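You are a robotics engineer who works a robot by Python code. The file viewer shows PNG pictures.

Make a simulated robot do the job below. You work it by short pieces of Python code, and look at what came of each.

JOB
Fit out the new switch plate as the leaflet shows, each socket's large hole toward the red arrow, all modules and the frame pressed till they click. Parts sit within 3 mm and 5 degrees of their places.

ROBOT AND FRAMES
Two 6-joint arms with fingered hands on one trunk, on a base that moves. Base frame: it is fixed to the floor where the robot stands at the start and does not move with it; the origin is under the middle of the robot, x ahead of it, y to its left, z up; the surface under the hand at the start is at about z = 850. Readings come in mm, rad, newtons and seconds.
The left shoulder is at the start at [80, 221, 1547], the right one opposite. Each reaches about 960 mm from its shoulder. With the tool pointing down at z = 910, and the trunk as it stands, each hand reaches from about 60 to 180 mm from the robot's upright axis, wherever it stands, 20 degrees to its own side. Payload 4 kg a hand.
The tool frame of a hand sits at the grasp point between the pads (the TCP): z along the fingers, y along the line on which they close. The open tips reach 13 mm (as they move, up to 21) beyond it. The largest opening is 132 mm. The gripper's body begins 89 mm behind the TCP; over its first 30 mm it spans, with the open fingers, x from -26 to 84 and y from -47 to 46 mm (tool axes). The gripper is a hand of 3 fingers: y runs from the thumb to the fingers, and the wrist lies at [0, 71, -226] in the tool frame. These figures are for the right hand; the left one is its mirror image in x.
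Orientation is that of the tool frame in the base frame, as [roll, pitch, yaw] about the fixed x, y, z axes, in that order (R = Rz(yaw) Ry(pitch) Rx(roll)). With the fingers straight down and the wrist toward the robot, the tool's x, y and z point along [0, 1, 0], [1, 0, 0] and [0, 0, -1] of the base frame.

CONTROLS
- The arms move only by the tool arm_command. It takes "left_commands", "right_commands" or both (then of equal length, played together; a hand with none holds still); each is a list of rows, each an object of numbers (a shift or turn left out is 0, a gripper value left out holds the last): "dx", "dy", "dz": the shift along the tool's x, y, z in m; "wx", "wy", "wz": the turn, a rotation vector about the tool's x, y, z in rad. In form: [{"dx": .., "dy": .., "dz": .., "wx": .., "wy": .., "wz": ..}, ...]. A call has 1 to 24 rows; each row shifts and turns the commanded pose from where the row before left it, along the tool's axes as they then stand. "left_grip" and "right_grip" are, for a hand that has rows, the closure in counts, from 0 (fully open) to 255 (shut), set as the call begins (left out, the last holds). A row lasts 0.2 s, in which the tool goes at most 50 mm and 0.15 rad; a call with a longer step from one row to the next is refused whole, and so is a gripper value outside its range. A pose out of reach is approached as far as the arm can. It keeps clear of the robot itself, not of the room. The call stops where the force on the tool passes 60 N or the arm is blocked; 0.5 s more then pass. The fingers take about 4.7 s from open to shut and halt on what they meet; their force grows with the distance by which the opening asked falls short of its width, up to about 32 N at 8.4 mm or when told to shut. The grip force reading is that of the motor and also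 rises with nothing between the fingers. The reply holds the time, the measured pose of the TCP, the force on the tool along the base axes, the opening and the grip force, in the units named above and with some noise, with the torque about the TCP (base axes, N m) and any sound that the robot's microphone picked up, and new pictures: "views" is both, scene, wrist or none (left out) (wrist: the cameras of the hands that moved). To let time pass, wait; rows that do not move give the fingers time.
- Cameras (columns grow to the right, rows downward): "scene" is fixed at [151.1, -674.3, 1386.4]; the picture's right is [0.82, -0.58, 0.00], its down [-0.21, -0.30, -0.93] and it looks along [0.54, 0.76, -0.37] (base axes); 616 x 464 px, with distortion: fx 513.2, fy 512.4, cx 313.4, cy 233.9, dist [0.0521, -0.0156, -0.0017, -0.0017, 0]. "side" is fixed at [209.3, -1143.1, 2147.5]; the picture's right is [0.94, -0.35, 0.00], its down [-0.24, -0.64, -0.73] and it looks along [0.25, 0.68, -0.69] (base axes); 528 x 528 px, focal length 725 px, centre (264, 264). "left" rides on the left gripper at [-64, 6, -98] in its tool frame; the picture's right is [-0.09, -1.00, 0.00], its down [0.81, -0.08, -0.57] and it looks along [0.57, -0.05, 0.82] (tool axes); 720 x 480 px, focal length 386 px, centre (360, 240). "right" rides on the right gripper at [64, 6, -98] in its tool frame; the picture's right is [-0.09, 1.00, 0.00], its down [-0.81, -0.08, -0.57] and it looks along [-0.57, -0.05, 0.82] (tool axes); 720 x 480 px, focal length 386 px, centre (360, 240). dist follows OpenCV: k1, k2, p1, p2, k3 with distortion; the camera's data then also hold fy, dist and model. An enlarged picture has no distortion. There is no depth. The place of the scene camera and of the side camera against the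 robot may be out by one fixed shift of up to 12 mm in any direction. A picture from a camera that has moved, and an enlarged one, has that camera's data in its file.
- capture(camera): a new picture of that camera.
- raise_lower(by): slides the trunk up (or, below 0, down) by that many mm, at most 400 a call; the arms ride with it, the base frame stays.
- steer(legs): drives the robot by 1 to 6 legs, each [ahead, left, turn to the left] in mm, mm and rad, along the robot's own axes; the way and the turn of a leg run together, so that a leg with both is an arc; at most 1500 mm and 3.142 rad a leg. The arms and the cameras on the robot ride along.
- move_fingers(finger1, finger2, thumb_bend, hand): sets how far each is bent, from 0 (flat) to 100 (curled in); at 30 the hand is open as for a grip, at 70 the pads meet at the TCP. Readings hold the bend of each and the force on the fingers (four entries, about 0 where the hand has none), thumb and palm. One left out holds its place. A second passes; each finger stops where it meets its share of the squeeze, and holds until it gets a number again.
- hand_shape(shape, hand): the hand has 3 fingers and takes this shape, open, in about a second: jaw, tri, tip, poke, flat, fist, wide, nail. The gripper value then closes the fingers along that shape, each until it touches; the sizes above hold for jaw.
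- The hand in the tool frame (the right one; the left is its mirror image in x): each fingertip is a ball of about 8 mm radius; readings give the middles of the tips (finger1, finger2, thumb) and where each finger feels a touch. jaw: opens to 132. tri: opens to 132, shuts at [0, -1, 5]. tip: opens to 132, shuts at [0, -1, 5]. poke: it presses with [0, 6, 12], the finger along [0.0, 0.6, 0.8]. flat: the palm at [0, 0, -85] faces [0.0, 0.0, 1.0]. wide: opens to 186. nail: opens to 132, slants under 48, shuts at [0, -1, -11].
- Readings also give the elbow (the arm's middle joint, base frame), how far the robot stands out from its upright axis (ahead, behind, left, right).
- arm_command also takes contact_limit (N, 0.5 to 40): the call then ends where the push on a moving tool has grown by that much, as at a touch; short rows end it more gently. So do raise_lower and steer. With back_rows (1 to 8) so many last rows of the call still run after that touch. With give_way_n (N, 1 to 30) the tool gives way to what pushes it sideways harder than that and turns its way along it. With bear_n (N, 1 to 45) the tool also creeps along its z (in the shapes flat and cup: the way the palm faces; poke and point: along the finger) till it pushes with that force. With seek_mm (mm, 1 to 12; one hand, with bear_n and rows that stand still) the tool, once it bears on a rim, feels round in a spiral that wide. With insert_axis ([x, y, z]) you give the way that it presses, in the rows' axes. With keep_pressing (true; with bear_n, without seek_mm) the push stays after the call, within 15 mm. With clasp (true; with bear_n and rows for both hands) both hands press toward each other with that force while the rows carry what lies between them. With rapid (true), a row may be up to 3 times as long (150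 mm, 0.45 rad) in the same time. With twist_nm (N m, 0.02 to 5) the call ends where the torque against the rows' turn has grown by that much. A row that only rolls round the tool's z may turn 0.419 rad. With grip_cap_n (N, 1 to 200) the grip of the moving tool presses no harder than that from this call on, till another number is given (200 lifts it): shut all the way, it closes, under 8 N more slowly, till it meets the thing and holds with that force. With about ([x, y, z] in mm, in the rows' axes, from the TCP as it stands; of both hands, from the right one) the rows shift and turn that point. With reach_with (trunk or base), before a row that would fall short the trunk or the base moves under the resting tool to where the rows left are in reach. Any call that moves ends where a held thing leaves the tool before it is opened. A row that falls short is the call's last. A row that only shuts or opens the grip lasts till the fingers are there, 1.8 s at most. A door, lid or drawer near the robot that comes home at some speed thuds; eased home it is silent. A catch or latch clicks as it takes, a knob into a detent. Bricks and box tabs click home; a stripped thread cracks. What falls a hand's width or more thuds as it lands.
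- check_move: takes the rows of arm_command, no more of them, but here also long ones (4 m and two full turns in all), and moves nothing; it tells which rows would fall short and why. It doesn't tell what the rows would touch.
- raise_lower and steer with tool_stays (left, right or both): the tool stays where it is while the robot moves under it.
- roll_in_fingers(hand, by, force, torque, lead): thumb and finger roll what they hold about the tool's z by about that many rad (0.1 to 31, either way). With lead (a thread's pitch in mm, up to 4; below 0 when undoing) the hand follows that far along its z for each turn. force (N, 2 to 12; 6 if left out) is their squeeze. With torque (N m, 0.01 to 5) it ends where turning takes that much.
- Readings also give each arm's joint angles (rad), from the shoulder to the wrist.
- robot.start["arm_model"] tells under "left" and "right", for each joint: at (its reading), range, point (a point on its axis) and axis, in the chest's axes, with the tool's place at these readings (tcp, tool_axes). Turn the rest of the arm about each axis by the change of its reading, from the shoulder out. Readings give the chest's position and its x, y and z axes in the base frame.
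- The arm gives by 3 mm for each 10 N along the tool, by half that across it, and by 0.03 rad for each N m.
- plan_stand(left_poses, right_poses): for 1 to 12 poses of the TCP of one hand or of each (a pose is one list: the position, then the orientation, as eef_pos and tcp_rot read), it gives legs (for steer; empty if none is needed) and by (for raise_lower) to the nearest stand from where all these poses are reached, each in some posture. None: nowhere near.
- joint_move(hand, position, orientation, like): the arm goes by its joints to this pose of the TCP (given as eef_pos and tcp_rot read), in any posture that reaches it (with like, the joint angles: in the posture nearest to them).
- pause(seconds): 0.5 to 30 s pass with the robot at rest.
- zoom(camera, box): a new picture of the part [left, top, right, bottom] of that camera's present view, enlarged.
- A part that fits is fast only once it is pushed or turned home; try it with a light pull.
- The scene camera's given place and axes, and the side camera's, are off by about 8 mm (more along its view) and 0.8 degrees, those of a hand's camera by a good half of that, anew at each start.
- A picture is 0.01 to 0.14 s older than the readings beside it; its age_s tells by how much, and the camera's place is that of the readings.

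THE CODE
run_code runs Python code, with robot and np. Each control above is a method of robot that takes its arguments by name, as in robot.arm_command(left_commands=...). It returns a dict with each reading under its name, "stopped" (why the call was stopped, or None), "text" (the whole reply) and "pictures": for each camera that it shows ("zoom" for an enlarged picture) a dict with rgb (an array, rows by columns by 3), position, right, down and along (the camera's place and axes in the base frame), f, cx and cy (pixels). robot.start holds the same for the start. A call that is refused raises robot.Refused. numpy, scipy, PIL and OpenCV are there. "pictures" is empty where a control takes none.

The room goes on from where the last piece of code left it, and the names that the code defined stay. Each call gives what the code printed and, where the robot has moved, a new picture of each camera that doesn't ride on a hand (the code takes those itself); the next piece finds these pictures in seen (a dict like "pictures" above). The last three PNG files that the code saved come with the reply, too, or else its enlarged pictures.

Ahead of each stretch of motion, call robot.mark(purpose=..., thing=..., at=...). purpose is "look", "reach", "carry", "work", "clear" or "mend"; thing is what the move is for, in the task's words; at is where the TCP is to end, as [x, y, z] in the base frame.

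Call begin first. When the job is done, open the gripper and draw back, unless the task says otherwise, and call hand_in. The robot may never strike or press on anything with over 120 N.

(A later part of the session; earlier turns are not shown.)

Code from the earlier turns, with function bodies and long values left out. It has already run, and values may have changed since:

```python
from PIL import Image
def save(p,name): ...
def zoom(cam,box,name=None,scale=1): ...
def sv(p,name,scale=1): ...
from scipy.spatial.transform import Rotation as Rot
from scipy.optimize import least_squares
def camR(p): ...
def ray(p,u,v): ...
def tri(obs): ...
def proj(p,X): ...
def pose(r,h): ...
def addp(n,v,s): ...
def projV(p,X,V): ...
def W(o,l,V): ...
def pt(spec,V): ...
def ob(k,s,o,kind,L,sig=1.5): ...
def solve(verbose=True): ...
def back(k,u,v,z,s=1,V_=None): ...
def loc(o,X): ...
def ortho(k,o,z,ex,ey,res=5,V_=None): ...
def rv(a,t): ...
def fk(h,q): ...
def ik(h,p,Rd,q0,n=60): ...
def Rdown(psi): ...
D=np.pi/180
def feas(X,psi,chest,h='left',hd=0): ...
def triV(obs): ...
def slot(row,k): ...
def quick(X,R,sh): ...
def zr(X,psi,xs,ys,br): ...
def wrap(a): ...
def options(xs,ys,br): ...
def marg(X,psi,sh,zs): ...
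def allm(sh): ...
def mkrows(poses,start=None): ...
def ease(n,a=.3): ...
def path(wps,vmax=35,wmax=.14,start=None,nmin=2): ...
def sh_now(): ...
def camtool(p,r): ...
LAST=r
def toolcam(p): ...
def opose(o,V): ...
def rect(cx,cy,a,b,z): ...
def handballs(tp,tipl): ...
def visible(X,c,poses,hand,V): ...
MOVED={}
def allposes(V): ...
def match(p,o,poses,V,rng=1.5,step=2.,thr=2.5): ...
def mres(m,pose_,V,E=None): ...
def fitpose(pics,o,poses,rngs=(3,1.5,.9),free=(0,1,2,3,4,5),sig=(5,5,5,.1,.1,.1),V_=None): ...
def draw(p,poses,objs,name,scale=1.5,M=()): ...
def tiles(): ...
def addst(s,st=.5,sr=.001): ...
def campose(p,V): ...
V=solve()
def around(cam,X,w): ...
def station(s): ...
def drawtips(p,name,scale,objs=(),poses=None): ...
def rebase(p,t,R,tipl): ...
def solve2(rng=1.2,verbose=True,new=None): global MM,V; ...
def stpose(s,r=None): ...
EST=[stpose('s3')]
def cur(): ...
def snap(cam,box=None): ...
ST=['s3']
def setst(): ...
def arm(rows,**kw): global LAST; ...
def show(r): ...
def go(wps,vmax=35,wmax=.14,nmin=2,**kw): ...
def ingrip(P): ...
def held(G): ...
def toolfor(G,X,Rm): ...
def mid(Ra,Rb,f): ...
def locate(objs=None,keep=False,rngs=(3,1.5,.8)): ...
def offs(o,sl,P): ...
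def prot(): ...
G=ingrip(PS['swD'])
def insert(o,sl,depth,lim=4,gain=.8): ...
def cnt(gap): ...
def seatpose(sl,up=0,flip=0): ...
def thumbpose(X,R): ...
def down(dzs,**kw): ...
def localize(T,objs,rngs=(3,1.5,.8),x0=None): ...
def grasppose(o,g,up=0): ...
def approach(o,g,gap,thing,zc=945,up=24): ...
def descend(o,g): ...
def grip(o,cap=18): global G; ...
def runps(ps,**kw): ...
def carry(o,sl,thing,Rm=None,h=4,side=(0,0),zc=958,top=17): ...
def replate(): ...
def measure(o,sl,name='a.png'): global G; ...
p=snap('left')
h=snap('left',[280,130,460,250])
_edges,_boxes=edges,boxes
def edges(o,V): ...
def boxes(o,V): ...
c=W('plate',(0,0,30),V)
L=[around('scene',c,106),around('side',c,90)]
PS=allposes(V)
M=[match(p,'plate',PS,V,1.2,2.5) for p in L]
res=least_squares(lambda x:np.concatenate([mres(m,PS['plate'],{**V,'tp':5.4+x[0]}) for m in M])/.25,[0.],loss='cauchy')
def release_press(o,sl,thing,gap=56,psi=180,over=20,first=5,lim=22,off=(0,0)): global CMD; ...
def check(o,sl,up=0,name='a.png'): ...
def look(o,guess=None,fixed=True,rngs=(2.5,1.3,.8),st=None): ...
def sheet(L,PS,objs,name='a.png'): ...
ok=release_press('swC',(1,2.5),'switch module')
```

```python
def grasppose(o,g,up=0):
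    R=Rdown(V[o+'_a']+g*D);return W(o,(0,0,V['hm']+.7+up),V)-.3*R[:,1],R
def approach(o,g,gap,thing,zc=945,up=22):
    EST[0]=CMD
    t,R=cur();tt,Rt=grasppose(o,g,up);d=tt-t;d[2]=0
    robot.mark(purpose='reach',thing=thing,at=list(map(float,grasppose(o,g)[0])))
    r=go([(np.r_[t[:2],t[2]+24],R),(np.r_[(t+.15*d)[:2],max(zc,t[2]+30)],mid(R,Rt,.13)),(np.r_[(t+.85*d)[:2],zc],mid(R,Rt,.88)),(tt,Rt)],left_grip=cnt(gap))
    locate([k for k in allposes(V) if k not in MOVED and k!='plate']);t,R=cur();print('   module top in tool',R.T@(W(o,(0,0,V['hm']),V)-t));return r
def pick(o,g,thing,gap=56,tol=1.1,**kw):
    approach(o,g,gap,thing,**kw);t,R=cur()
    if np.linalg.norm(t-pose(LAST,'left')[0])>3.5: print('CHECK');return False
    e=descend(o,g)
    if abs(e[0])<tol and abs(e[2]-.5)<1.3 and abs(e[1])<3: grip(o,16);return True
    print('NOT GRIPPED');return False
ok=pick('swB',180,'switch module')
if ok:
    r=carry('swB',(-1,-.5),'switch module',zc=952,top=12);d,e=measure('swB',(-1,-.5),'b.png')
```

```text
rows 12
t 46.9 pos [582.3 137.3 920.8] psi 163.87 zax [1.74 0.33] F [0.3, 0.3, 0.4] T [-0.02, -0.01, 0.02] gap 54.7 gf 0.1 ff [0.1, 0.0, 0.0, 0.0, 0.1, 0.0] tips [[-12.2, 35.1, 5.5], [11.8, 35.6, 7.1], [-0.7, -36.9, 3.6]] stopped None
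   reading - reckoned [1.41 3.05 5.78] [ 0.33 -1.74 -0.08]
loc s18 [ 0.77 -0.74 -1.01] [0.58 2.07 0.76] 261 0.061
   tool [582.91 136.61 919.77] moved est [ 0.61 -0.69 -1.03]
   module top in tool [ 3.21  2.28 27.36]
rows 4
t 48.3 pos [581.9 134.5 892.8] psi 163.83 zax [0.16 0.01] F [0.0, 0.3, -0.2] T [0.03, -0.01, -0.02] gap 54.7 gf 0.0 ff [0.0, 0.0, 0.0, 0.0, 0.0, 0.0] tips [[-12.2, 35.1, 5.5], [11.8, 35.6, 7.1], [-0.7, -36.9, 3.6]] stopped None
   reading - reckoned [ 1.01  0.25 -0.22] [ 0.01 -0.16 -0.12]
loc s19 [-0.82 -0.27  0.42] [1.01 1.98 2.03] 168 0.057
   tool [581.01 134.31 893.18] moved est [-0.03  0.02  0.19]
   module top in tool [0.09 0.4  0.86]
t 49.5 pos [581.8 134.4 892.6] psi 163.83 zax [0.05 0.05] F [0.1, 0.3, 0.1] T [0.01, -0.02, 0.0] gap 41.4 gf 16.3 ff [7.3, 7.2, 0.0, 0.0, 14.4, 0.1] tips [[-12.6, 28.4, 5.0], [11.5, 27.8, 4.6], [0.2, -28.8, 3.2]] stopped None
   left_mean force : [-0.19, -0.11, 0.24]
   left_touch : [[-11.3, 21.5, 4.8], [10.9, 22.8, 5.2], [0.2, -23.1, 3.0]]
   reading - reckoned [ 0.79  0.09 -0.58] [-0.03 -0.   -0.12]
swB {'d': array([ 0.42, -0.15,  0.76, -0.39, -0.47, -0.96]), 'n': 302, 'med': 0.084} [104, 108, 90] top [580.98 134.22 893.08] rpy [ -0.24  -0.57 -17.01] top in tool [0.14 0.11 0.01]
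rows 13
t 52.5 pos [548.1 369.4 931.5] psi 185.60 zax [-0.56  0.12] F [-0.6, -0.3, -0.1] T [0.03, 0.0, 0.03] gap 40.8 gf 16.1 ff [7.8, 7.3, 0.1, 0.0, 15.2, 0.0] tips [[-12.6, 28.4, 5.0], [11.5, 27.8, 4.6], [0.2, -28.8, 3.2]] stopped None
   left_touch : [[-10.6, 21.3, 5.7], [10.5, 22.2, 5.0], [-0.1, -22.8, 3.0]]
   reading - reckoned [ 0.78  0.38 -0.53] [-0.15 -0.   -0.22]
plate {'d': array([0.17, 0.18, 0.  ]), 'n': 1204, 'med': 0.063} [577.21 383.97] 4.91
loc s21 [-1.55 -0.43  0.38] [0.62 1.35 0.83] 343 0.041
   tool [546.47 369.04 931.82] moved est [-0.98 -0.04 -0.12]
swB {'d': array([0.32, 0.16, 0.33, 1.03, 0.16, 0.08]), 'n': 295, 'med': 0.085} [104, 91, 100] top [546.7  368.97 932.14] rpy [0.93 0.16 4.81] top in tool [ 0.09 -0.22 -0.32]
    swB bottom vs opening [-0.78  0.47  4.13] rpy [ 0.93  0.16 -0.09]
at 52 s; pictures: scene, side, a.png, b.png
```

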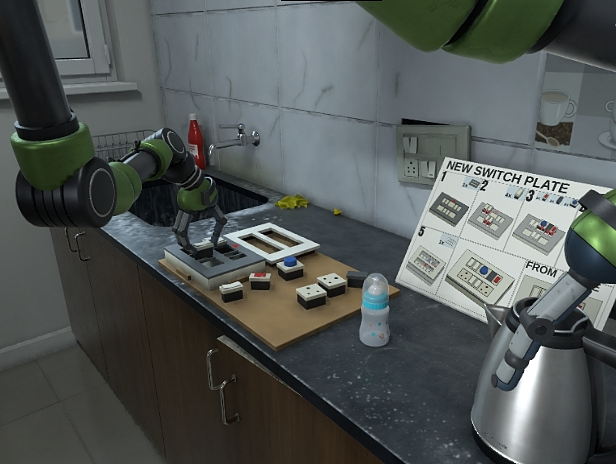

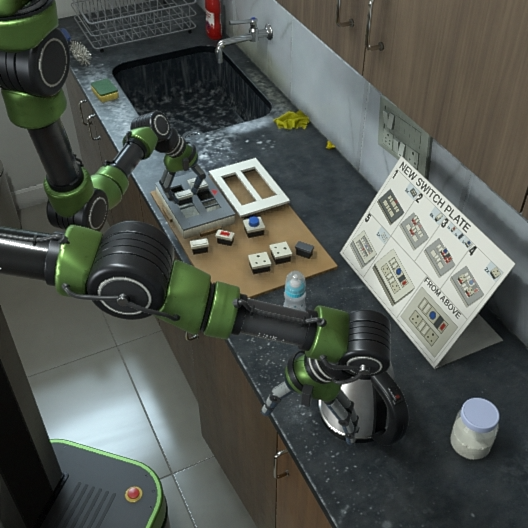

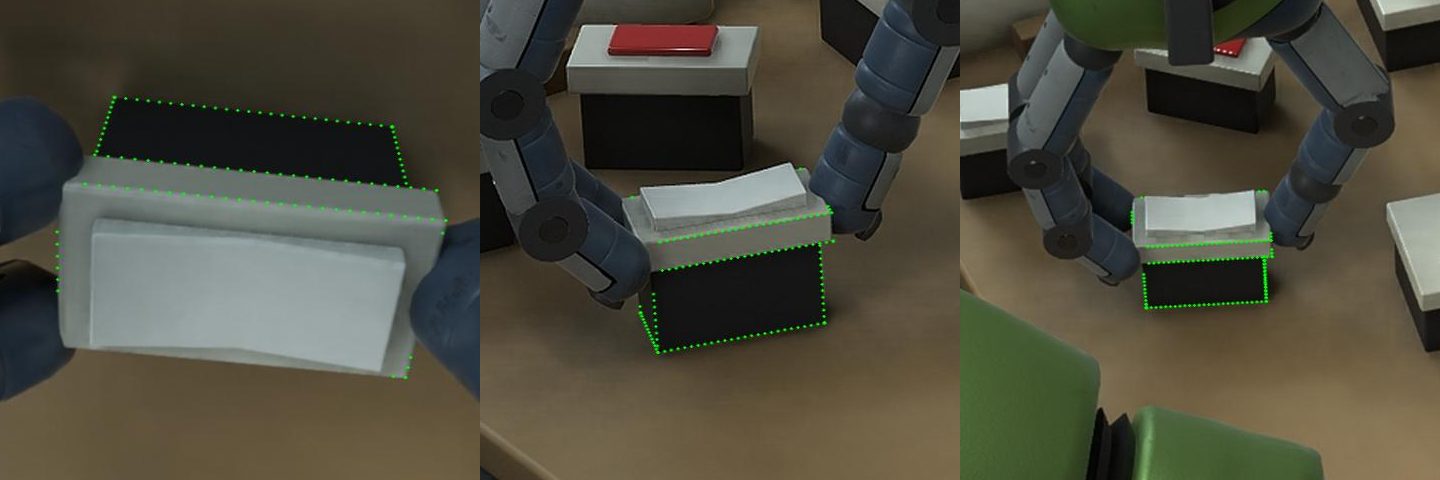

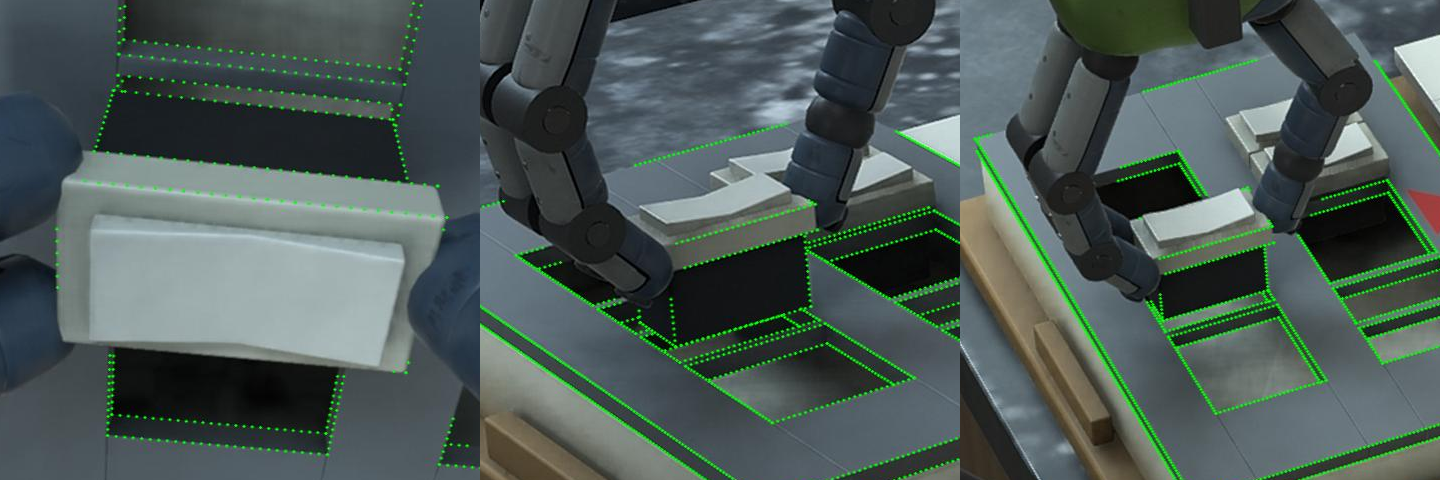

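```python
def release_press(o,sl,thing,gap=56,psi=180,over=20,first=6,lim=22,off=(0,0)):
    global CMD
    r=arm([{}],left_grip=cnt(gap))
    t,R=cur();Rq=Rdown(V['plate_a']+psi*D);tp_=thumbpose(slot(*sl)+prot()@[off[0],off[1],over]+2*Rq[:,1],Rq)
    robot.mark(purpose='work',thing=thing,at=list(map(float,tp_[0]-[0,0,first+3])))
    r=go(([(np.r_[t[:2],tp_[0][2]+1],R)] if tp_[0][2]-t[2]>2 else [])+[tp_],vmax=14)
    MOVED[o]=seatpose(sl,2);locate(['plate']);up=check(o,sl,2)
    if not(abs(up[2]-9.4)<1.3): print('NOT RESTING AS EXPECTED');return False
    return press(o,sl,first,lim)
def press(o,sl,first=6,lim=22):
    global CMD
    t,R=cur();r=down([first-2,2]+[1.5]*13,contact_limit=lim)
    locate(['plate']);t1,R1=cur();CMD=(np.r_[(t+t1)[:2]/2,t1[2]-5],mid(R,R1,.5));check(o,sl,.6)
    return 'snap' in str(r.get('heard'))
def put(o,sl,thing,depth=14,**kw):
    r=insert(o,sl,depth,gain=.8);d,e=measure(o,sl)
    if d[2]>-depth+3: print('NOT IN');return False
    return release_press(o,sl,thing,**kw)
ok=put('swB',(-1,-.5),'switch module');print(ok)
```

```text
t 54.1 pos [547.3 368.7 913.2] psi 185.66 zax [-0.55 -0.57] F [1.5, 0.5, -0.1] T [0.01, 0.02, 0.02] gap 40.8 gf 15.9 ff [7.8, 7.3, 0.0, 0.0, 15.8, 0.0] tips [[-12.6, 28.4, 5.0], [11.5, 27.8, 4.6], [0.2, -28.8, 3.2]] stopped None
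   left_touch : [[-10.9, 21.8, 5.3], [10.2, 22.1, 5.0], [0.0, -22.8, 3.7]]
   reading - reckoned [ 0.3  -0.48 -0.49] [ 0.19  0.15 -0.09]
plate {'d': array([-0.01,  0.  , -0.01]), 'n': 1184, 'med': 0.066} [577.2  383.97] 4.9
loc s22 [-0.59 -0.11 -0.1 ] [ 0.61 -0.4   0.28] 302 0.033
   tool [546.76 368.66 913.07] moved est [-0.28 -0.45 -0.55]
swB {'d': array([0.02, 0.15, 0.24, 0.58, 0.09, 0.29]), 'n': 185, 'med': 0.083} [71, 56, 58] top [547.02 368.69 913.62] rpy [0.82 0.15 5.13] top in tool [-0.01 -0.26 -0.56]
    swB bottom vs opening [ -0.47   0.1  -14.38] rpy [0.82 0.15 0.23]
t 55.3 pos [547.1 368.6 913. ] psi 185.66 zax [-0.55 -0.57] F [-0.5, 0.0, -0.2] T [0.03, -0.01, 0.01] gap 55.1 gf 0.1 ff [0.0, 0.1, 0.1, 0.0, 0.1, 0.0] tips [[-11.4, 34.6, 4.9], [12.1, 35.4, 4.8], [0.3, -35.7, 4.0]] stopped None
   left_mean force : [0.13, -0.23, 0.19]
   reading - reckoned [ 0.34 -0.06 -0.07] [-0.03  0.02 -0.02]
rows 6
t 56.9 pos [510.2 366.4 932. ] psi 185.03 zax [ 0.19 -0.44] F [-0.5, -0.3, -1.5] T [-0.01, 0.0, 0.04] gap 55.1 gf 0.0 ff [0.1, 0.0, 0.1, 0.1, 0.1, 0.0] tips [[-11.4, 34.6, 4.9], [12.1, 35.4, 4.8], [0.3, -35.7, 4.0]] stopped None
   reading - reckoned [0.38 0.57 0.28] [-0.44 -0.19  0.13]
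loc s24 [ 0.48 -0.88 -0.02] [0.97 0.71 0.97] 290 0.053
   tool [510.67 365.62 931.91] moved est [ 0.8  -0.29  0.15]
swB {'d': array([-0.04,  0.14, -0.14,  0.53,  0.27,  0.3 ]), 'n': 283, 'med': 0.092} [99, 91, 93] top [547.36 369.15 907.91] rpy [0.55 0.22 5.2 ] top in tool [ -0.42 -36.81  24.07]
    top vs opening [-0.01  0.1   9.19]
t 60.2 pos [512.7 369.  923.7] psi 184.97 zax [2.48 0.33] F [-3.0, -2.2, 5.9] T [-0.03, -0.24, -0.05] gap 53.6 gf 0.1 ff [0.0, 0.0, 0.1, 0.0, 6.9, 0.0] tips [[-11.4, 34.6, 4.9], [12.1, 35.4, 4.8], [0.0, -36.1, 5.2]] stopped stopped in row 14 (left hand): the force on the tool changed by as much as was asked; the commanded pose now lies on the row's line, as far along as the tool got
   left_touch : [None, None, [0.4, -39.7, 15.3]]
   heard : snap
   stopped in row 14 (left hand) : the force on the tool changed by as much as was asked; the commanded pose now lies on the row's line, as far along as the tool got
   reading - reckoned [ 2.03  3.38 17.29] [ 0.72 -2.33 -0.11]
loc s25 [-0.11 -1.51 -0.48] [-0.02  1.02  0.01] 292 0.053
   tool [512.49 367.48 923.21] moved est [-0.21 -1.52 -0.49]
swB {'d': array([0.06, 0.12, 0.12, 0.4 , 0.27, 0.4 ]), 'n': 279, 'med': 0.113} [96, 89, 94] top [547.46 369.14 906.77] rpy [0.43 0.23 5.3 ] top in tool [  1.42 -34.25  17.91]
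    top vs opening [0.09 0.08 8.05]
True
at 60 s; pictures: scene, side, a.png
```

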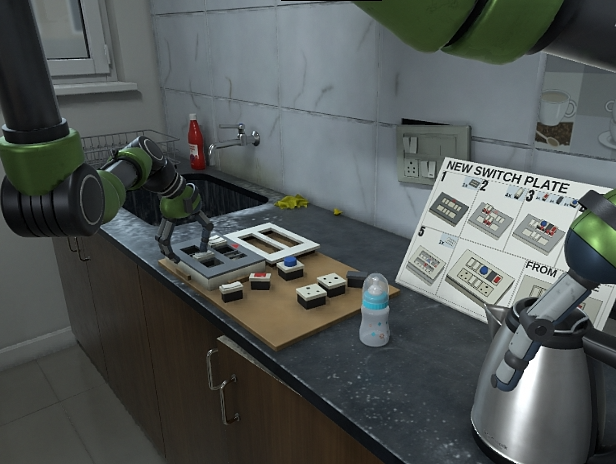

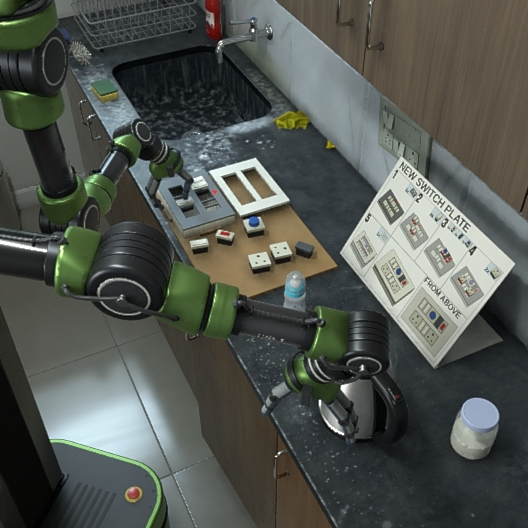

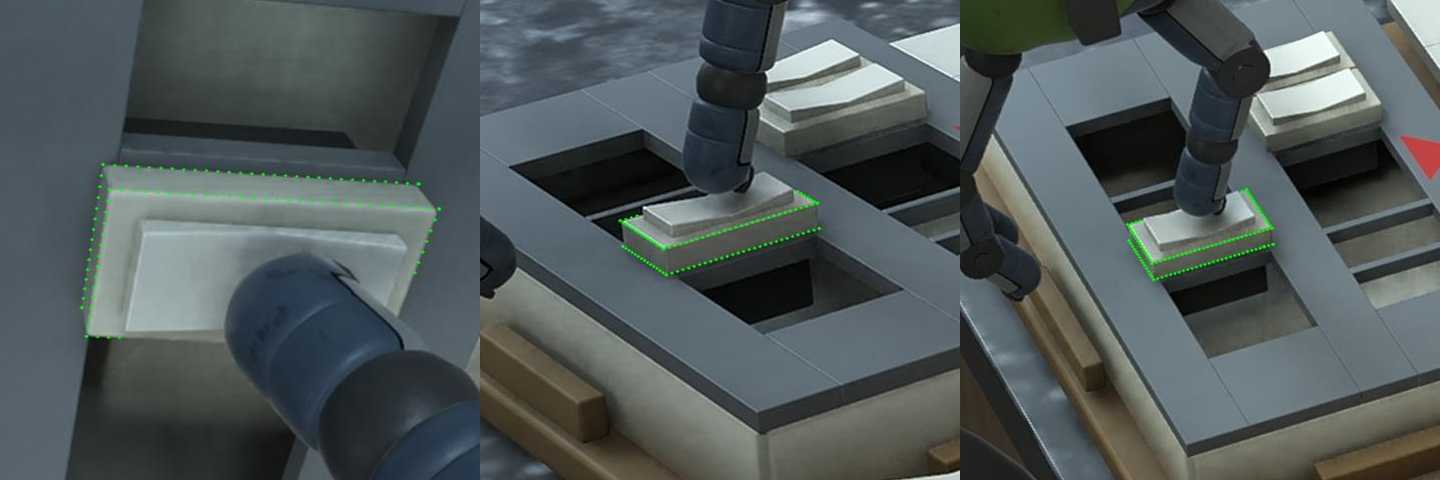

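```python
ok=pick('swA',180,'switch module')
if ok:
    r=carry('swA',(-1,.5),'switch module',zc=955,side=(.8,.2));d,e=measure('swA',(-1,.5),'b.png')
```

```text
rows 8
t 62.4 pos [540.  209.2 916.4] psi 173.51 zax [0.26 0.43] F [-1.1, 0.1, -0.2] T [0.0, 0.03, -0.02] gap 55.1 gf 0.1 ff [0.1, 0.1, 0.1, 0.0, 0.0, 0.0] tips [[-11.4, 34.6, 4.9], [12.1, 35.4, 4.8], [0.6, -36.6, 3.6]] stopped None
   reading - reckoned [ 1.02 -0.23  1.38] [ 0.43 -0.26  0.09]
loc s26 [-0.56  0.36 -0.64] [-3.08  2.92  1.92] 193 0.046
   tool [539.28 209.25 915.96] moved est [ 0.14 -0.14  0.73]
   module top in tool [-0.03  0.64 23.64]
rows 4
t 63.6 pos [540.8 210.3 894.8] psi 173.28 zax [0.32 0.02] F [-0.2, 0.0, 1.0] T [-0.02, 0.01, 0.01] gap 55.1 gf 0.0 ff [0.1, 0.0, 0.0, 0.0, 0.0, 0.0] tips [[-11.4, 34.6, 4.9], [12.1, 35.4, 4.8], [0.6, -36.6, 3.6]] stopped None
   reading - reckoned [1.82 0.87 1.78] [ 0.02 -0.32 -0.13]
loc s27 [-0.13 -0.19 -0.73] [ 1.47 -0.06  0.23] 162 0.088
   tool [540.69 210.25 893.97] moved est [1.44 0.69 0.69]
   module top in tool [1.02 1.91 1.64]
t 65.0 pos [540.6 210.1 894.5] psi 173.28 zax [0.32 0.02] F [-0.4, 0.1, -0.3] T [0.02, -0.01, 0.04] gap 41.2 gf 15.8 ff [7.5, 7.2, 0.0, 0.0, 14.8, 0.0] tips [[-12.3, 27.6, 4.9], [12.3, 28.1, 4.4], [-0.9, -28.0, 2.6]] stopped None
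   left_mean force : [0.19, -0.09, 0.11]
   left_touch : [[-10.8, 22.7, 5.0], [10.8, 23.5, 4.7], [-0.7, -22.1, 2.5]]
   reading - reckoned [-0.09 -0.15  0.53] [-0.08  0.   -0.01]
swA {'d': array([ 1.65, -0.49,  0.72,  0.34, -1.1 ,  0.09]), 'n': 296, 'med': 0.083} [99, 108, 89] top [540.25 208.94 893.04] rpy [ 0.46 -1.05 -6.49] top in tool [1.33 0.28 1.01]
rows 11
t 67.6 pos [548.5 396.  931. ] psi 184.34 zax [-0.63 -0.51] F [0.7, -0.1, -0.5] T [-0.01, -0.01, -0.02] gap 41.3 gf 16.1 ff [7.4, 7.9, 0.0, 0.1, 15.3, 0.1] tips [[-12.3, 27.6, 4.9], [12.3, 28.1, 4.4], [0.4, -29.2, 3.4]] stopped None
   left_touch : [[-11.5, 23.5, 5.7], [12.0, 22.4, 5.3], [-0.4, -23.2, 2.3]]
   reading - reckoned [ 2.26  0.77 -2.01] [-0.11 -0.08 -0.34]
plate {'d': array([0.13, 0.08, 0.  ]), 'n': 1198, 'med': 0.065} [577.33 384.05] 4.9
loc s29 [-1.27  0.01  0.7 ] [ 0.19 -1.07  5.25] 249 0.076
   tool [547.67 396.08 931.7 ] moved est [ 1.09  0.74 -1.01]
swA {'d': array([ 0.25,  0.09,  0.36, -0.08,  0.26,  0.18]), 'n': 251, 'med': 0.065} [101, 71, 79] top [547.76 394.83 931.06] rpy [-0.17  0.14  5.04] top in tool [1.25 0.01 0.65]
    swA bottom vs opening [2.37 0.85 3.05] rpy [-0.17  0.14  0.14]
at 68 s; pictures: scene, side, a.png, b.png
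```

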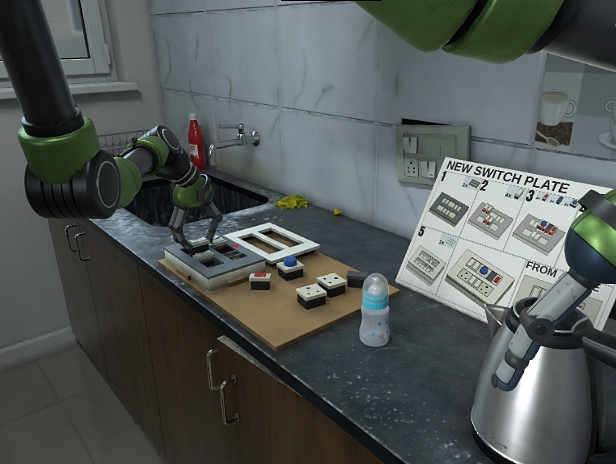

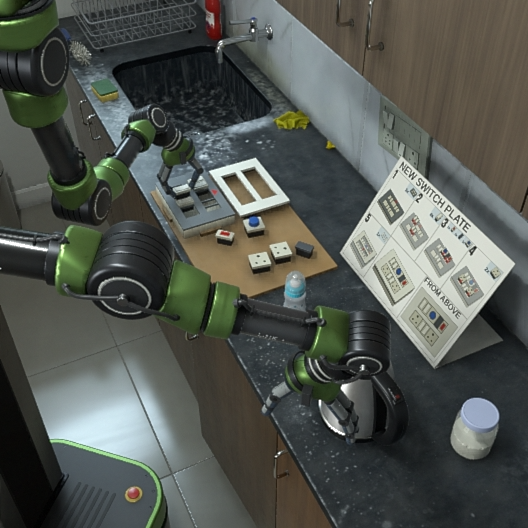

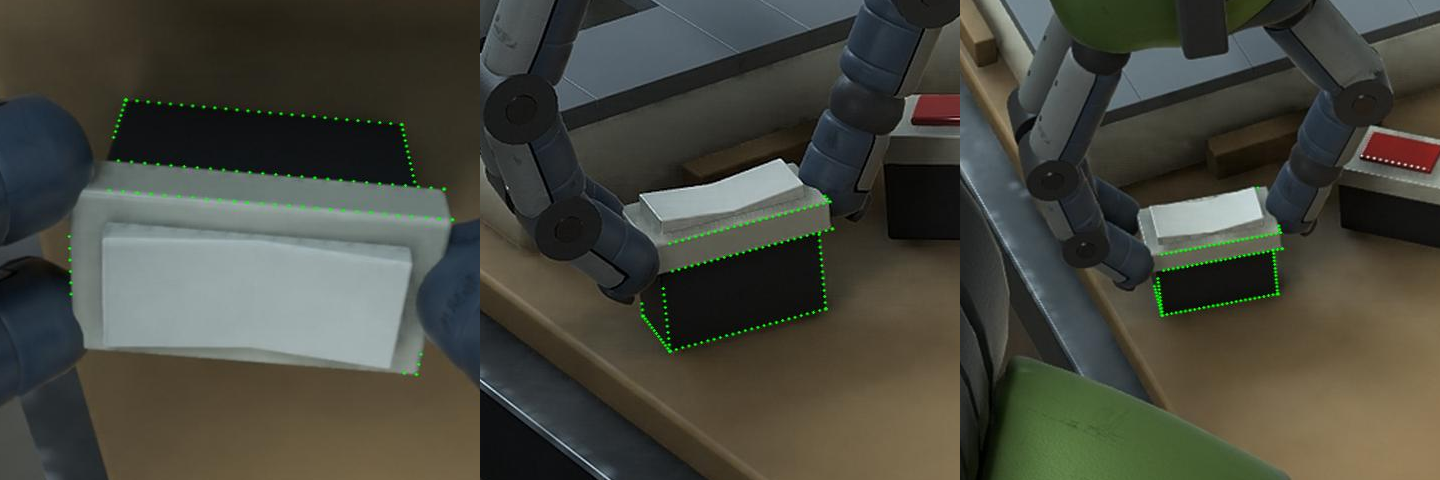

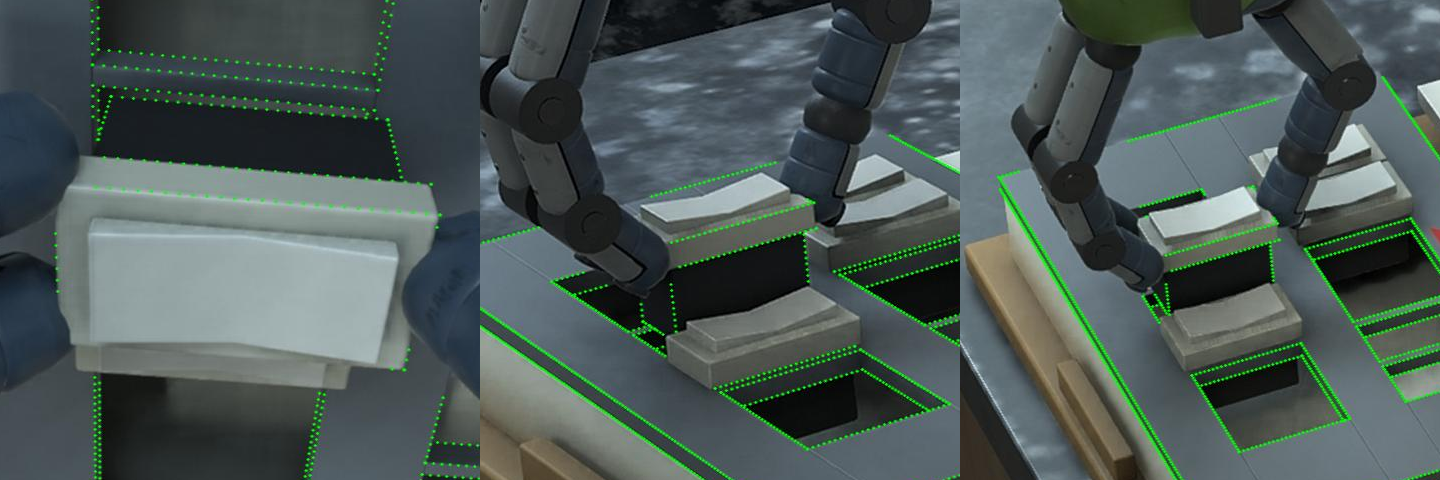

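```python
def insert(o,sl,depth,lim=4,gain=.8):
    P=held(G);d=P[0]-slot(*sl);rest=np.r_[d[:2]*(1-gain),0]
    zs=[max(d[2]-1.2,min(d[2],1.)),min(d[2],.8),-.8,-2.5]+list(np.linspace(-2.5,-depth,max(2,int((depth-2.5)/3.5)+1))[1:])
    return arm(mkrows([toolfor(G,slot(*sl)+rest+[0,0,z],prot()) for z in zs]),contact_limit=lim)
ok=put('swA',(-1,.5),'switch module');print(ok)
```

```text
t 69.6 pos [546.  394.  915.2] psi 184.34 zax [-0.51 -0.5 ] F [2.0, 0.3, -0.1] T [0.05, -0.01, 0.02] gap 41.5 gf 15.8 ff [7.4, 7.6, 0.0, 0.0, 16.7, 0.0] tips [[-12.3, 27.6, 4.9], [12.3, 28.1, 4.4], [0.4, -29.2, 3.4]] stopped None
   left_touch : [[-11.5, 22.4, 4.6], [10.6, 21.3, 5.0], [0.1, -23.4, 3.0]]
   reading - reckoned [ 0.22 -1.15  0.54] [-0.18  0.07 -0.16]
plate {'d': array([-0.01, -0.01, -0.01]), 'n': 1194, 'med': 0.068} [577.32 384.04] 4.89
loc s30 [-1.28  0.46 -0.58] [1.02 0.94 2.18] 286 0.033
   tool [544.77 394.58 914.54] moved est [-1.04 -0.39 -0.19]
swA {'d': array([ 0.13, -0.04, -0.17,  0.42, -0.3 ,  0.2 ]), 'n': 124, 'med': 0.061} [64, 28, 32] top [544.96 393.26 913.73] rpy [ 0.29 -0.21  5.06] top in tool [ 1.33 -0.09  0.82]
    swA bottom vs opening [ -0.36  -0.24 -14.28] rpy [ 0.29 -0.21  0.17]
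t 70.7 pos [544.5 394.2 914.4] psi 184.34 zax [-0.63 -0.51] F [-0.2, -0.8, 0.0] T [0.01, 0.02, -0.04] gap 55.5 gf 0.1 ff [0.0, 0.0, 0.1, 0.0, 0.0, 0.1] tips [[-11.7, 34.6, 4.4], [11.6, 34.6, 5.2], [0.8, -35.5, 3.5]] stopped None
   left_mean force : [0.7, 0.08, 0.32]
   reading - reckoned [-0.27 -0.38 -0.14] [-0.07  0.06 -0.13]
rows 6
t 72.4 pos [509.1 390.7 931.9] psi 184.80 zax [0.09 0.01] F [0.0, 0.4, -0.4] T [0.01, 0.01, -0.01] gap 55.8 gf 0.1 ff [0.0, 0.1, 0.0, 0.0, 0.1, 0.1] tips [[-11.7, 34.6, 4.4], [11.7, 35.4, 4.8], [0.8, -35.5, 3.5]] stopped None
   reading - reckoned [1.07 0.22 0.18] [ 0.01 -0.09 -0.09]
loc s32 [-0.97 -0.46  0.5 ] [0.45 0.83 1.05] 227 0.039
   tool [508.11 390.29 932.37] moved est [-0.08 -0.22  0.62]
swA {'d': array([-0.1 ,  0.03, -0.17, -0.  ,  0.35,  0.23]), 'n': 189, 'med': 0.063} [100, 36, 53] top [545.32 393.71 907.88] rpy [0.03 0.35 5.12] top in tool [ -0.24 -37.34  24.51]
    top vs opening [-0.07  0.04  9.16]
t 75.9 pos [510.5 392.  922.4] psi 184.44 zax [2.64 0.49] F [-2.5, -1.5, 5.2] T [-0.03, -0.21, -0.08] gap 53.8 gf 0.1 ff [0.0, 0.0, 0.0, 0.0, 6.0, 0.1] tips [[-11.7, 34.6, 4.4], [11.7, 35.4, 4.8], [0.1, -35.9, 4.5]] stopped stopped in row 15 (left hand): the force on the tool changed by as much as was asked; the commanded pose now lies on the row's line, as far along as the tool got
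   left_touch : [None, None, [2.4, -39.1, 15.0]]
   heard : snap
   stopped in row 15 (left hand) : the force on the tool changed by as much as was asked; the commanded pose now lies on the row's line, as far along as the tool got
   reading - reckoned [ 2.39  1.71 15.53] [ 0.47 -2.59 -0.41]
loc s33 [-0.73 -0.35  0.68] [0.04 2.22 1.95] 254 0.04
   tool [509.67 391.69 923.05] moved est [-0.83 -0.31  0.65]
swA {'d': array([ 0.08, -0.19, -0.05,  0.04,  0.4 ,  0.29]), 'n': 173, 'med': 0.078} [96, 35, 42] top [545.5  393.49 906.6 ] rpy [0.07 0.4  5.18] top in tool [  1.14 -35.1   18.01]
    top vs opening [ 0.09 -0.2   7.88]
True
at 76 s; pictures: scene, side, a.png
```

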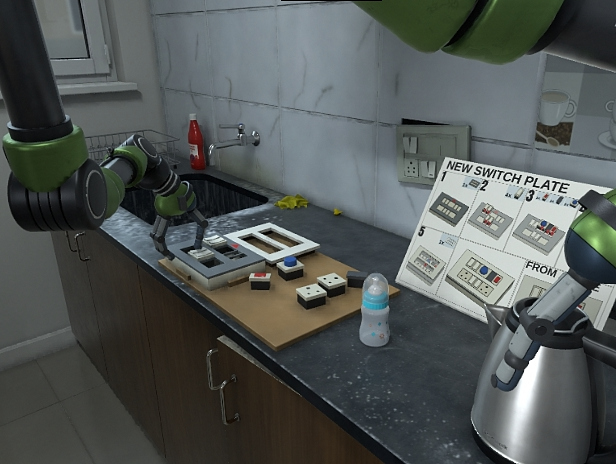

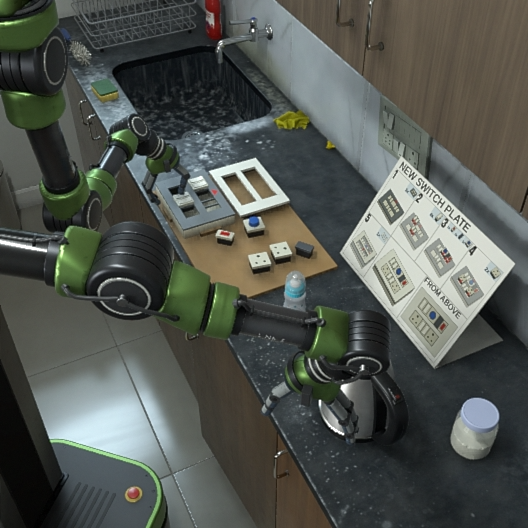

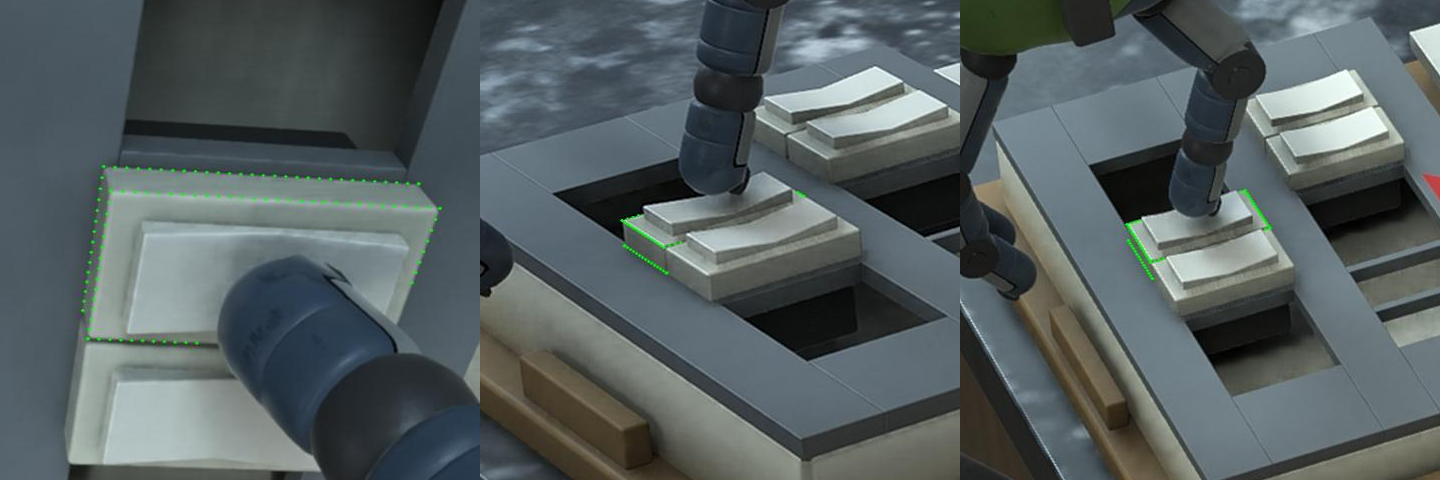

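```python
ok=pick('lamp',180,'red lamp module')
if ok:
    r=carry('lamp',(1,-2.5),'red lamp module',zc=946,top=11);d,e=measure('lamp',(1,-2.5),'b.png')
```

```text
rows 9
t 78.3 pos [613.5 219.1 919.6] psi 141.94 zax [ 0.36 -0.06] F [-0.1, 0.6, 0.5] T [0.0, 0.02, -0.01] gap 55.7 gf 0.1 ff [0.0, 0.1, 0.0, 0.0, 0.0, 0.0] tips [[-11.7, 34.6, 4.4], [11.7, 35.4, 4.8], [0.5, -37.0, 4.4]] stopped None
   reading - reckoned [2.07 1.44 4.58] [-0.06 -0.36 -0.11]
loc s34 [-0.71 -0.76  0.38] [ 0.62  0.82 -0.56] 245 0.056
   tool [612.67 218.42 919.98] moved est [-0.83 -0.68  0.38]
   module top in tool [ 1.45  0.93 27.65]
rows 4
t 79.7 pos [610.1 218.7 892.1] psi 141.94 zax [ 0.45 -0.13] F [-0.5, 0.5, -0.8] T [0.01, -0.01, 0.0] gap 55.7 gf 0.1 ff [0.0, 0.0, 0.0, 0.0, 0.0, 0.0] tips [[-11.7, 34.6, 4.4], [11.7, 35.4, 4.8], [0.5, -37.0, 4.4]] stopped None
   reading - reckoned [-1.33  1.04 -0.92] [-0.13 -0.45 -0.11]
loc s35 [ 0.58 -0.53 -0.37] [ 1.74  0.99 -0.27] 182 0.051
   tool [610.57 218.36 891.67] moved est [-0.66  0.54 -1.21]
   module top in tool [ 0.01 -0.81 -0.64]
t 81.0 pos [610.  218.7 891.8] psi 141.94 zax [ 0.45 -0.13] F [-0.1, 0.5, -0.2] T [-0.03, 0.01, 0.0] gap 41.5 gf 15.9 ff [8.0, 7.7, 0.0, 0.0, 15.6, 0.0] tips [[-11.8, 28.1, 5.0], [11.8, 29.6, 5.2], [-0.3, -27.5, 3.1]] stopped None
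   left_mean force : [0.1, 0.17, 0.15]
   left_touch : [[-11.6, 23.0, 5.4], [12.9, 23.0, 4.9], [0.2, -21.7, 3.2]]
   reading - reckoned [-0.57  0.34  0.13] [-0.1  -0.06  0.02]
lamp {'d': array([-1.17,  0.92,  0.74, -1.09, -1.23, -0.2 ]), 'n': 370, 'med': 0.055} [125, 118, 127] top [609.93 218.85 893.06] rpy [ -0.1   -1.64 -38.14] top in tool [-0.01  0.7  -1.37]
rows 12
t 83.8 pos [616.4 324.1 931.7] psi 185.09 zax [-1.21  0.24] F [0.1, -0.3, 0.3] T [-0.01, -0.02, -0.01] gap 41.5 gf 15.5 ff [7.9, 7.8, 0.0, 0.0, 15.6, 0.0] tips [[-11.8, 28.1, 5.0], [11.8, 29.6, 5.2], [-0.3, -27.5, 3.1]] stopped None
   left_touch : [[-11.8, 22.1, 5.1], [12.1, 22.7, 5.0], [-0.2, -22.0, 2.8]]
   reading - reckoned [ 2.29 -1.24  1.07] [ 0.05 -0.1   0.12]
plate {'d': array([ 0.04,  0.07, -0.01]), 'n': 1027, 'med': 0.068} [577.36 384.12] 4.88
loc s37 [-1.34  0.49 -1.07] [1.2  1.84 1.35] 207 0.035
   tool [614.97 324.72 930.53] moved est [ 0.51 -0.43 -0.26]
lamp {'d': array([ 0.01,  0.22,  0.41,  0.06,  0.25, -0.04]), 'n': 347, 'med': 0.049} [125, 97, 125] top [614.33 324.87 932.32] rpy [0.2  0.24 5.05] top in tool [-0.22  0.66 -1.77]
    lamp bottom vs opening [ 0.69 -0.45  4.31] rpy [0.2  0.24 0.17]
at 84 s; pictures: scene, side, a.png, b.png
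```

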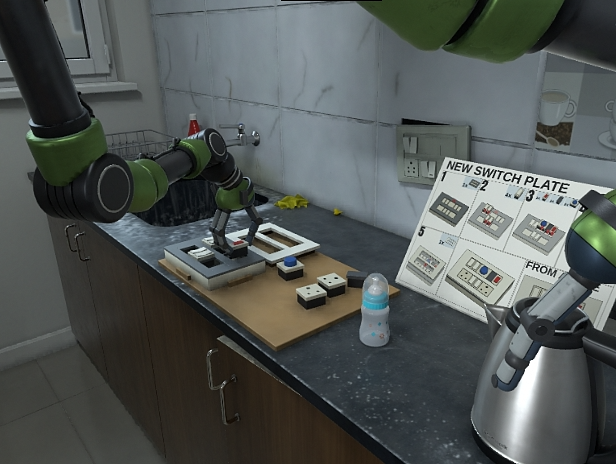

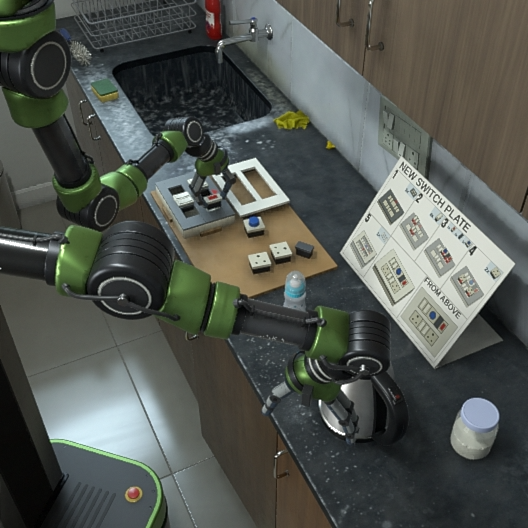

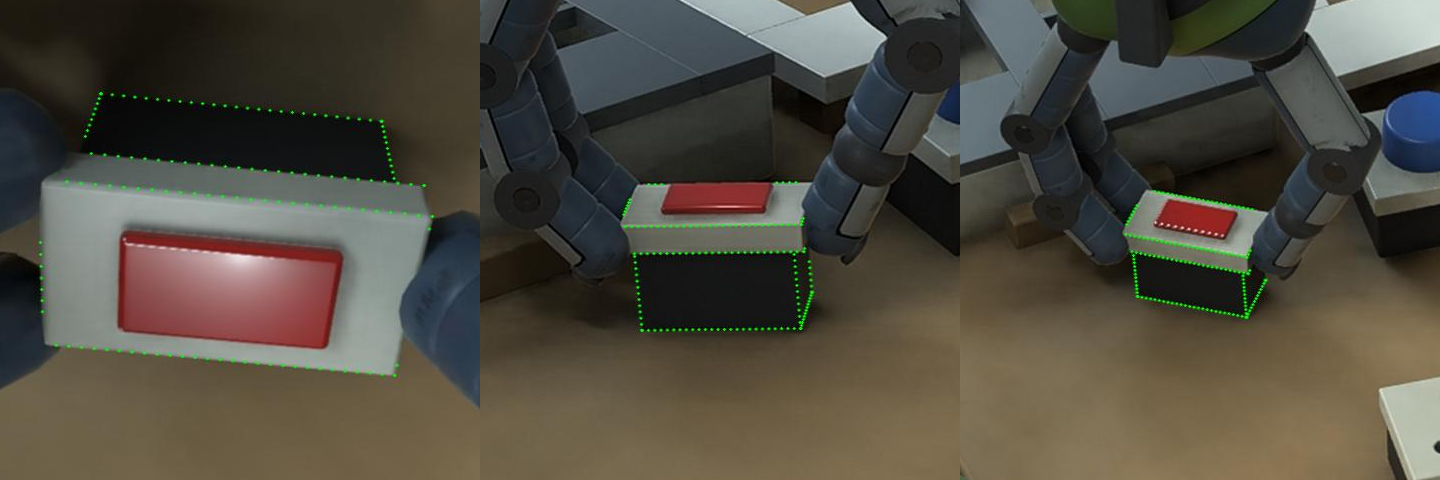

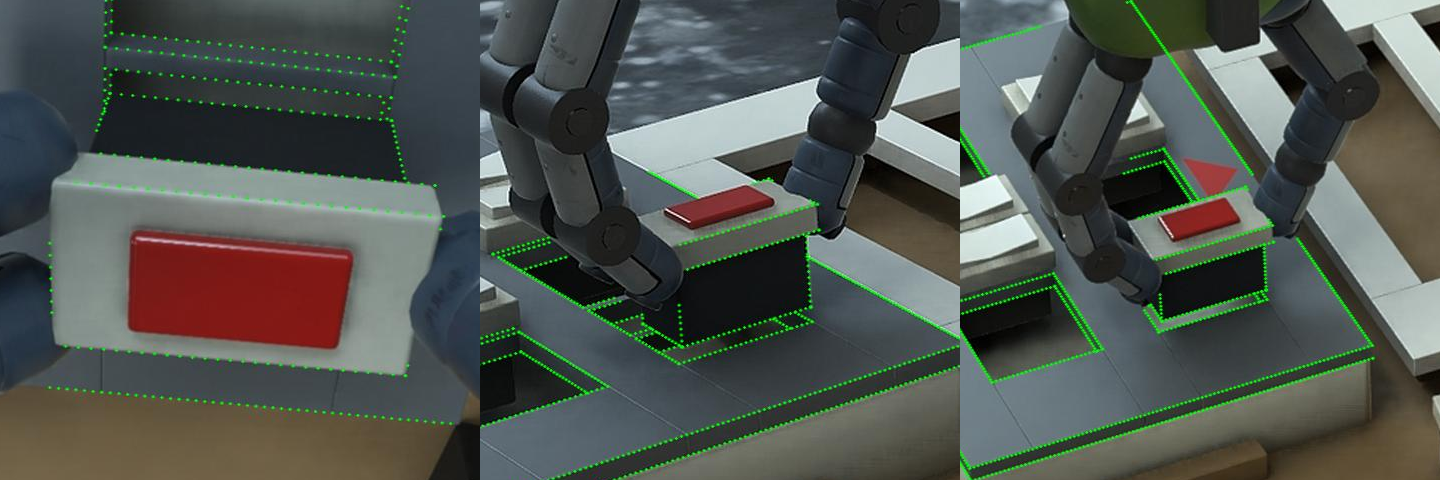

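```python
def insert(o,sl,depth,lim=4,gain=.8,bias=(.25,0)):
    P=held(G);d=P[0]-slot(*sl);rest=np.r_[d[:2]*(1-gain)+bias,0]
    zs=[max(d[2]-1.6,min(d[2],1.)),min(d[2],.9),-.8,-2.5]+list(np.linspace(-2.5,-depth,max(2,int((depth-2.5)/3.5)+1))[1:])
    return arm(mkrows([toolfor(G,slot(*sl)+rest+[0,0,z],RM[0] if RM else prot()) for z in zs]),contact_limit=lim)
RM=[]
ok=put('lamp',(1,-2.5),'red lamp module',depth=11,over=19);print(ok)
```

```text
t 85.6 pos [616.  325.5 915.1] psi 184.98 zax [-1.22  0.35] F [-1.5, -0.9, -0.7] T [0.02, 0.02, 0.0] gap 41.5 gf 16.2 ff [8.0, 7.9, 0.0, 0.1, 14.8, 0.0] tips [[-11.8, 28.1, 5.0], [11.8, 29.6, 5.2], [-0.3, -27.5, 3.1]] stopped None
   left_touch : [[-10.8, 22.7, 4.6], [11.7, 23.4, 5.4], [-0.3, -22.2, 2.9]]
   reading - reckoned [ 1.49  0.39 -0.12] [ 0.22  0.16 -0.02]
plate {'d': array([0.  , 0.03, 0.01]), 'n': 1028, 'med': 0.066} [577.36 384.15] 4.89
loc s38 [-1.26  0.3   0.45] [-0.51  2.33  2.27] 199 0.045
   tool [614.65 325.78 915.56] moved est [-0.09  0.6   0.35]
lamp {'d': array([-0.02, -0.06, -0.03, -0.45,  0.11,  0.02]), 'n': 245, 'med': 0.034} [96, 62, 87] top [614.   325.91 917.32] rpy [-0.22  0.42  5.  ] top in tool [-0.2   0.67 -1.75]
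    lamp bottom vs opening [  0.35   0.36 -10.69] rpy [-0.22  0.42  0.11]
t 86.8 pos [616.2 325.2 915.2] psi 184.98 zax [-1.22  0.35] F [0.2, -0.7, 0.0] T [-0.03, -0.01, -0.01] gap 55.1 gf 0.1 ff [0.1, 0.0, 0.1, 0.1, 0.1, 0.1] tips [[-12.2, 35.0, 4.7], [11.6, 34.7, 5.6], [0.6, -37.3, 4.2]] stopped None
   left_mean force : [-0.63, -0.24, 0.23]
   reading - reckoned [ 1.55 -0.58 -0.36] [ 0.03 -0.13 -0.13]
rows 6
t 88.5 pos [575.1 322.5 930.9] psi 184.97 zax [ 0.27 -0.09] F [0.5, 0.6, 0.4] T [0.0, 0.0, -0.01] gap 54.8 gf 0.0 ff [0.1, 0.0, 0.0, 0.0, 0.0, 0.0] tips [[-12.2, 35.0, 4.7], [11.6, 34.7, 5.6], [-0.1, -37.6, 4.0]] stopped None
   reading - reckoned [0.77 0.46 0.18] [-0.09 -0.27  0.08]
loc s40 [ 0.09 -0.19  0.78] [0.62 3.11 2.23] 258 0.042
   tool [575.02 322.4  931.6 ] moved est [0.58 0.29 0.85]
lamp {'d': array([-0.03,  0.42, -0.11,  0.09,  0.17,  0.59]), 'n': 313, 'med': 0.075} [98, 105, 110] top [613.47 325.8  907.94] rpy [0.11 0.17 5.48] top in tool [  0.01 -38.56  23.72]
    top vs opening [0.02 0.41 9.22]
t 91.9 pos [577.6 322.4 921.4] psi 184.91 zax [2.47 0.39] F [-2.6, -1.2, 6.0] T [0.01, -0.23, -0.06] gap 53.8 gf 0.0 ff [0.0, 0.0, 0.1, 0.1, 6.6, 0.0] tips [[-12.2, 35.0, 4.7], [11.6, 34.7, 5.6], [0.7, -36.3, 4.9]] stopped stopped in row 15 (left hand): the force on the tool changed by as much as was asked; the commanded pose now lies on the row's line, as far along as the tool got
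   left_touch : [None, None, [0.8, -40.5, 14.8]]
   heard : snap
   stopped in row 15 (left hand) : the force on the tool changed by as much as was asked; the commanded pose now lies on the row's line, as far along as the tool got
   reading - reckoned [ 2.58 -0.   15.3 ] [ 0.44 -2.38 -0.19]
loc s41 [-0.32  0.01  0.03] [-0.2   0.43  1.31] 236 0.039
   tool [577.32 322.42 921.43] moved est [-0.28  0.02  0.03]
lamp {'d': array([-0.  ,  0.37,  0.15, -0.21,  0.19,  0.6 ]), 'n': 294, 'med': 0.102} [97, 100, 97] top [613.5  325.78 906.8 ] rpy [-0.19  0.21  5.49] top in tool [ -0.16 -35.67  16.19]
    top vs opening [0.04 0.38 8.08]
True
at 92 s; pictures: scene, side, a.png
```

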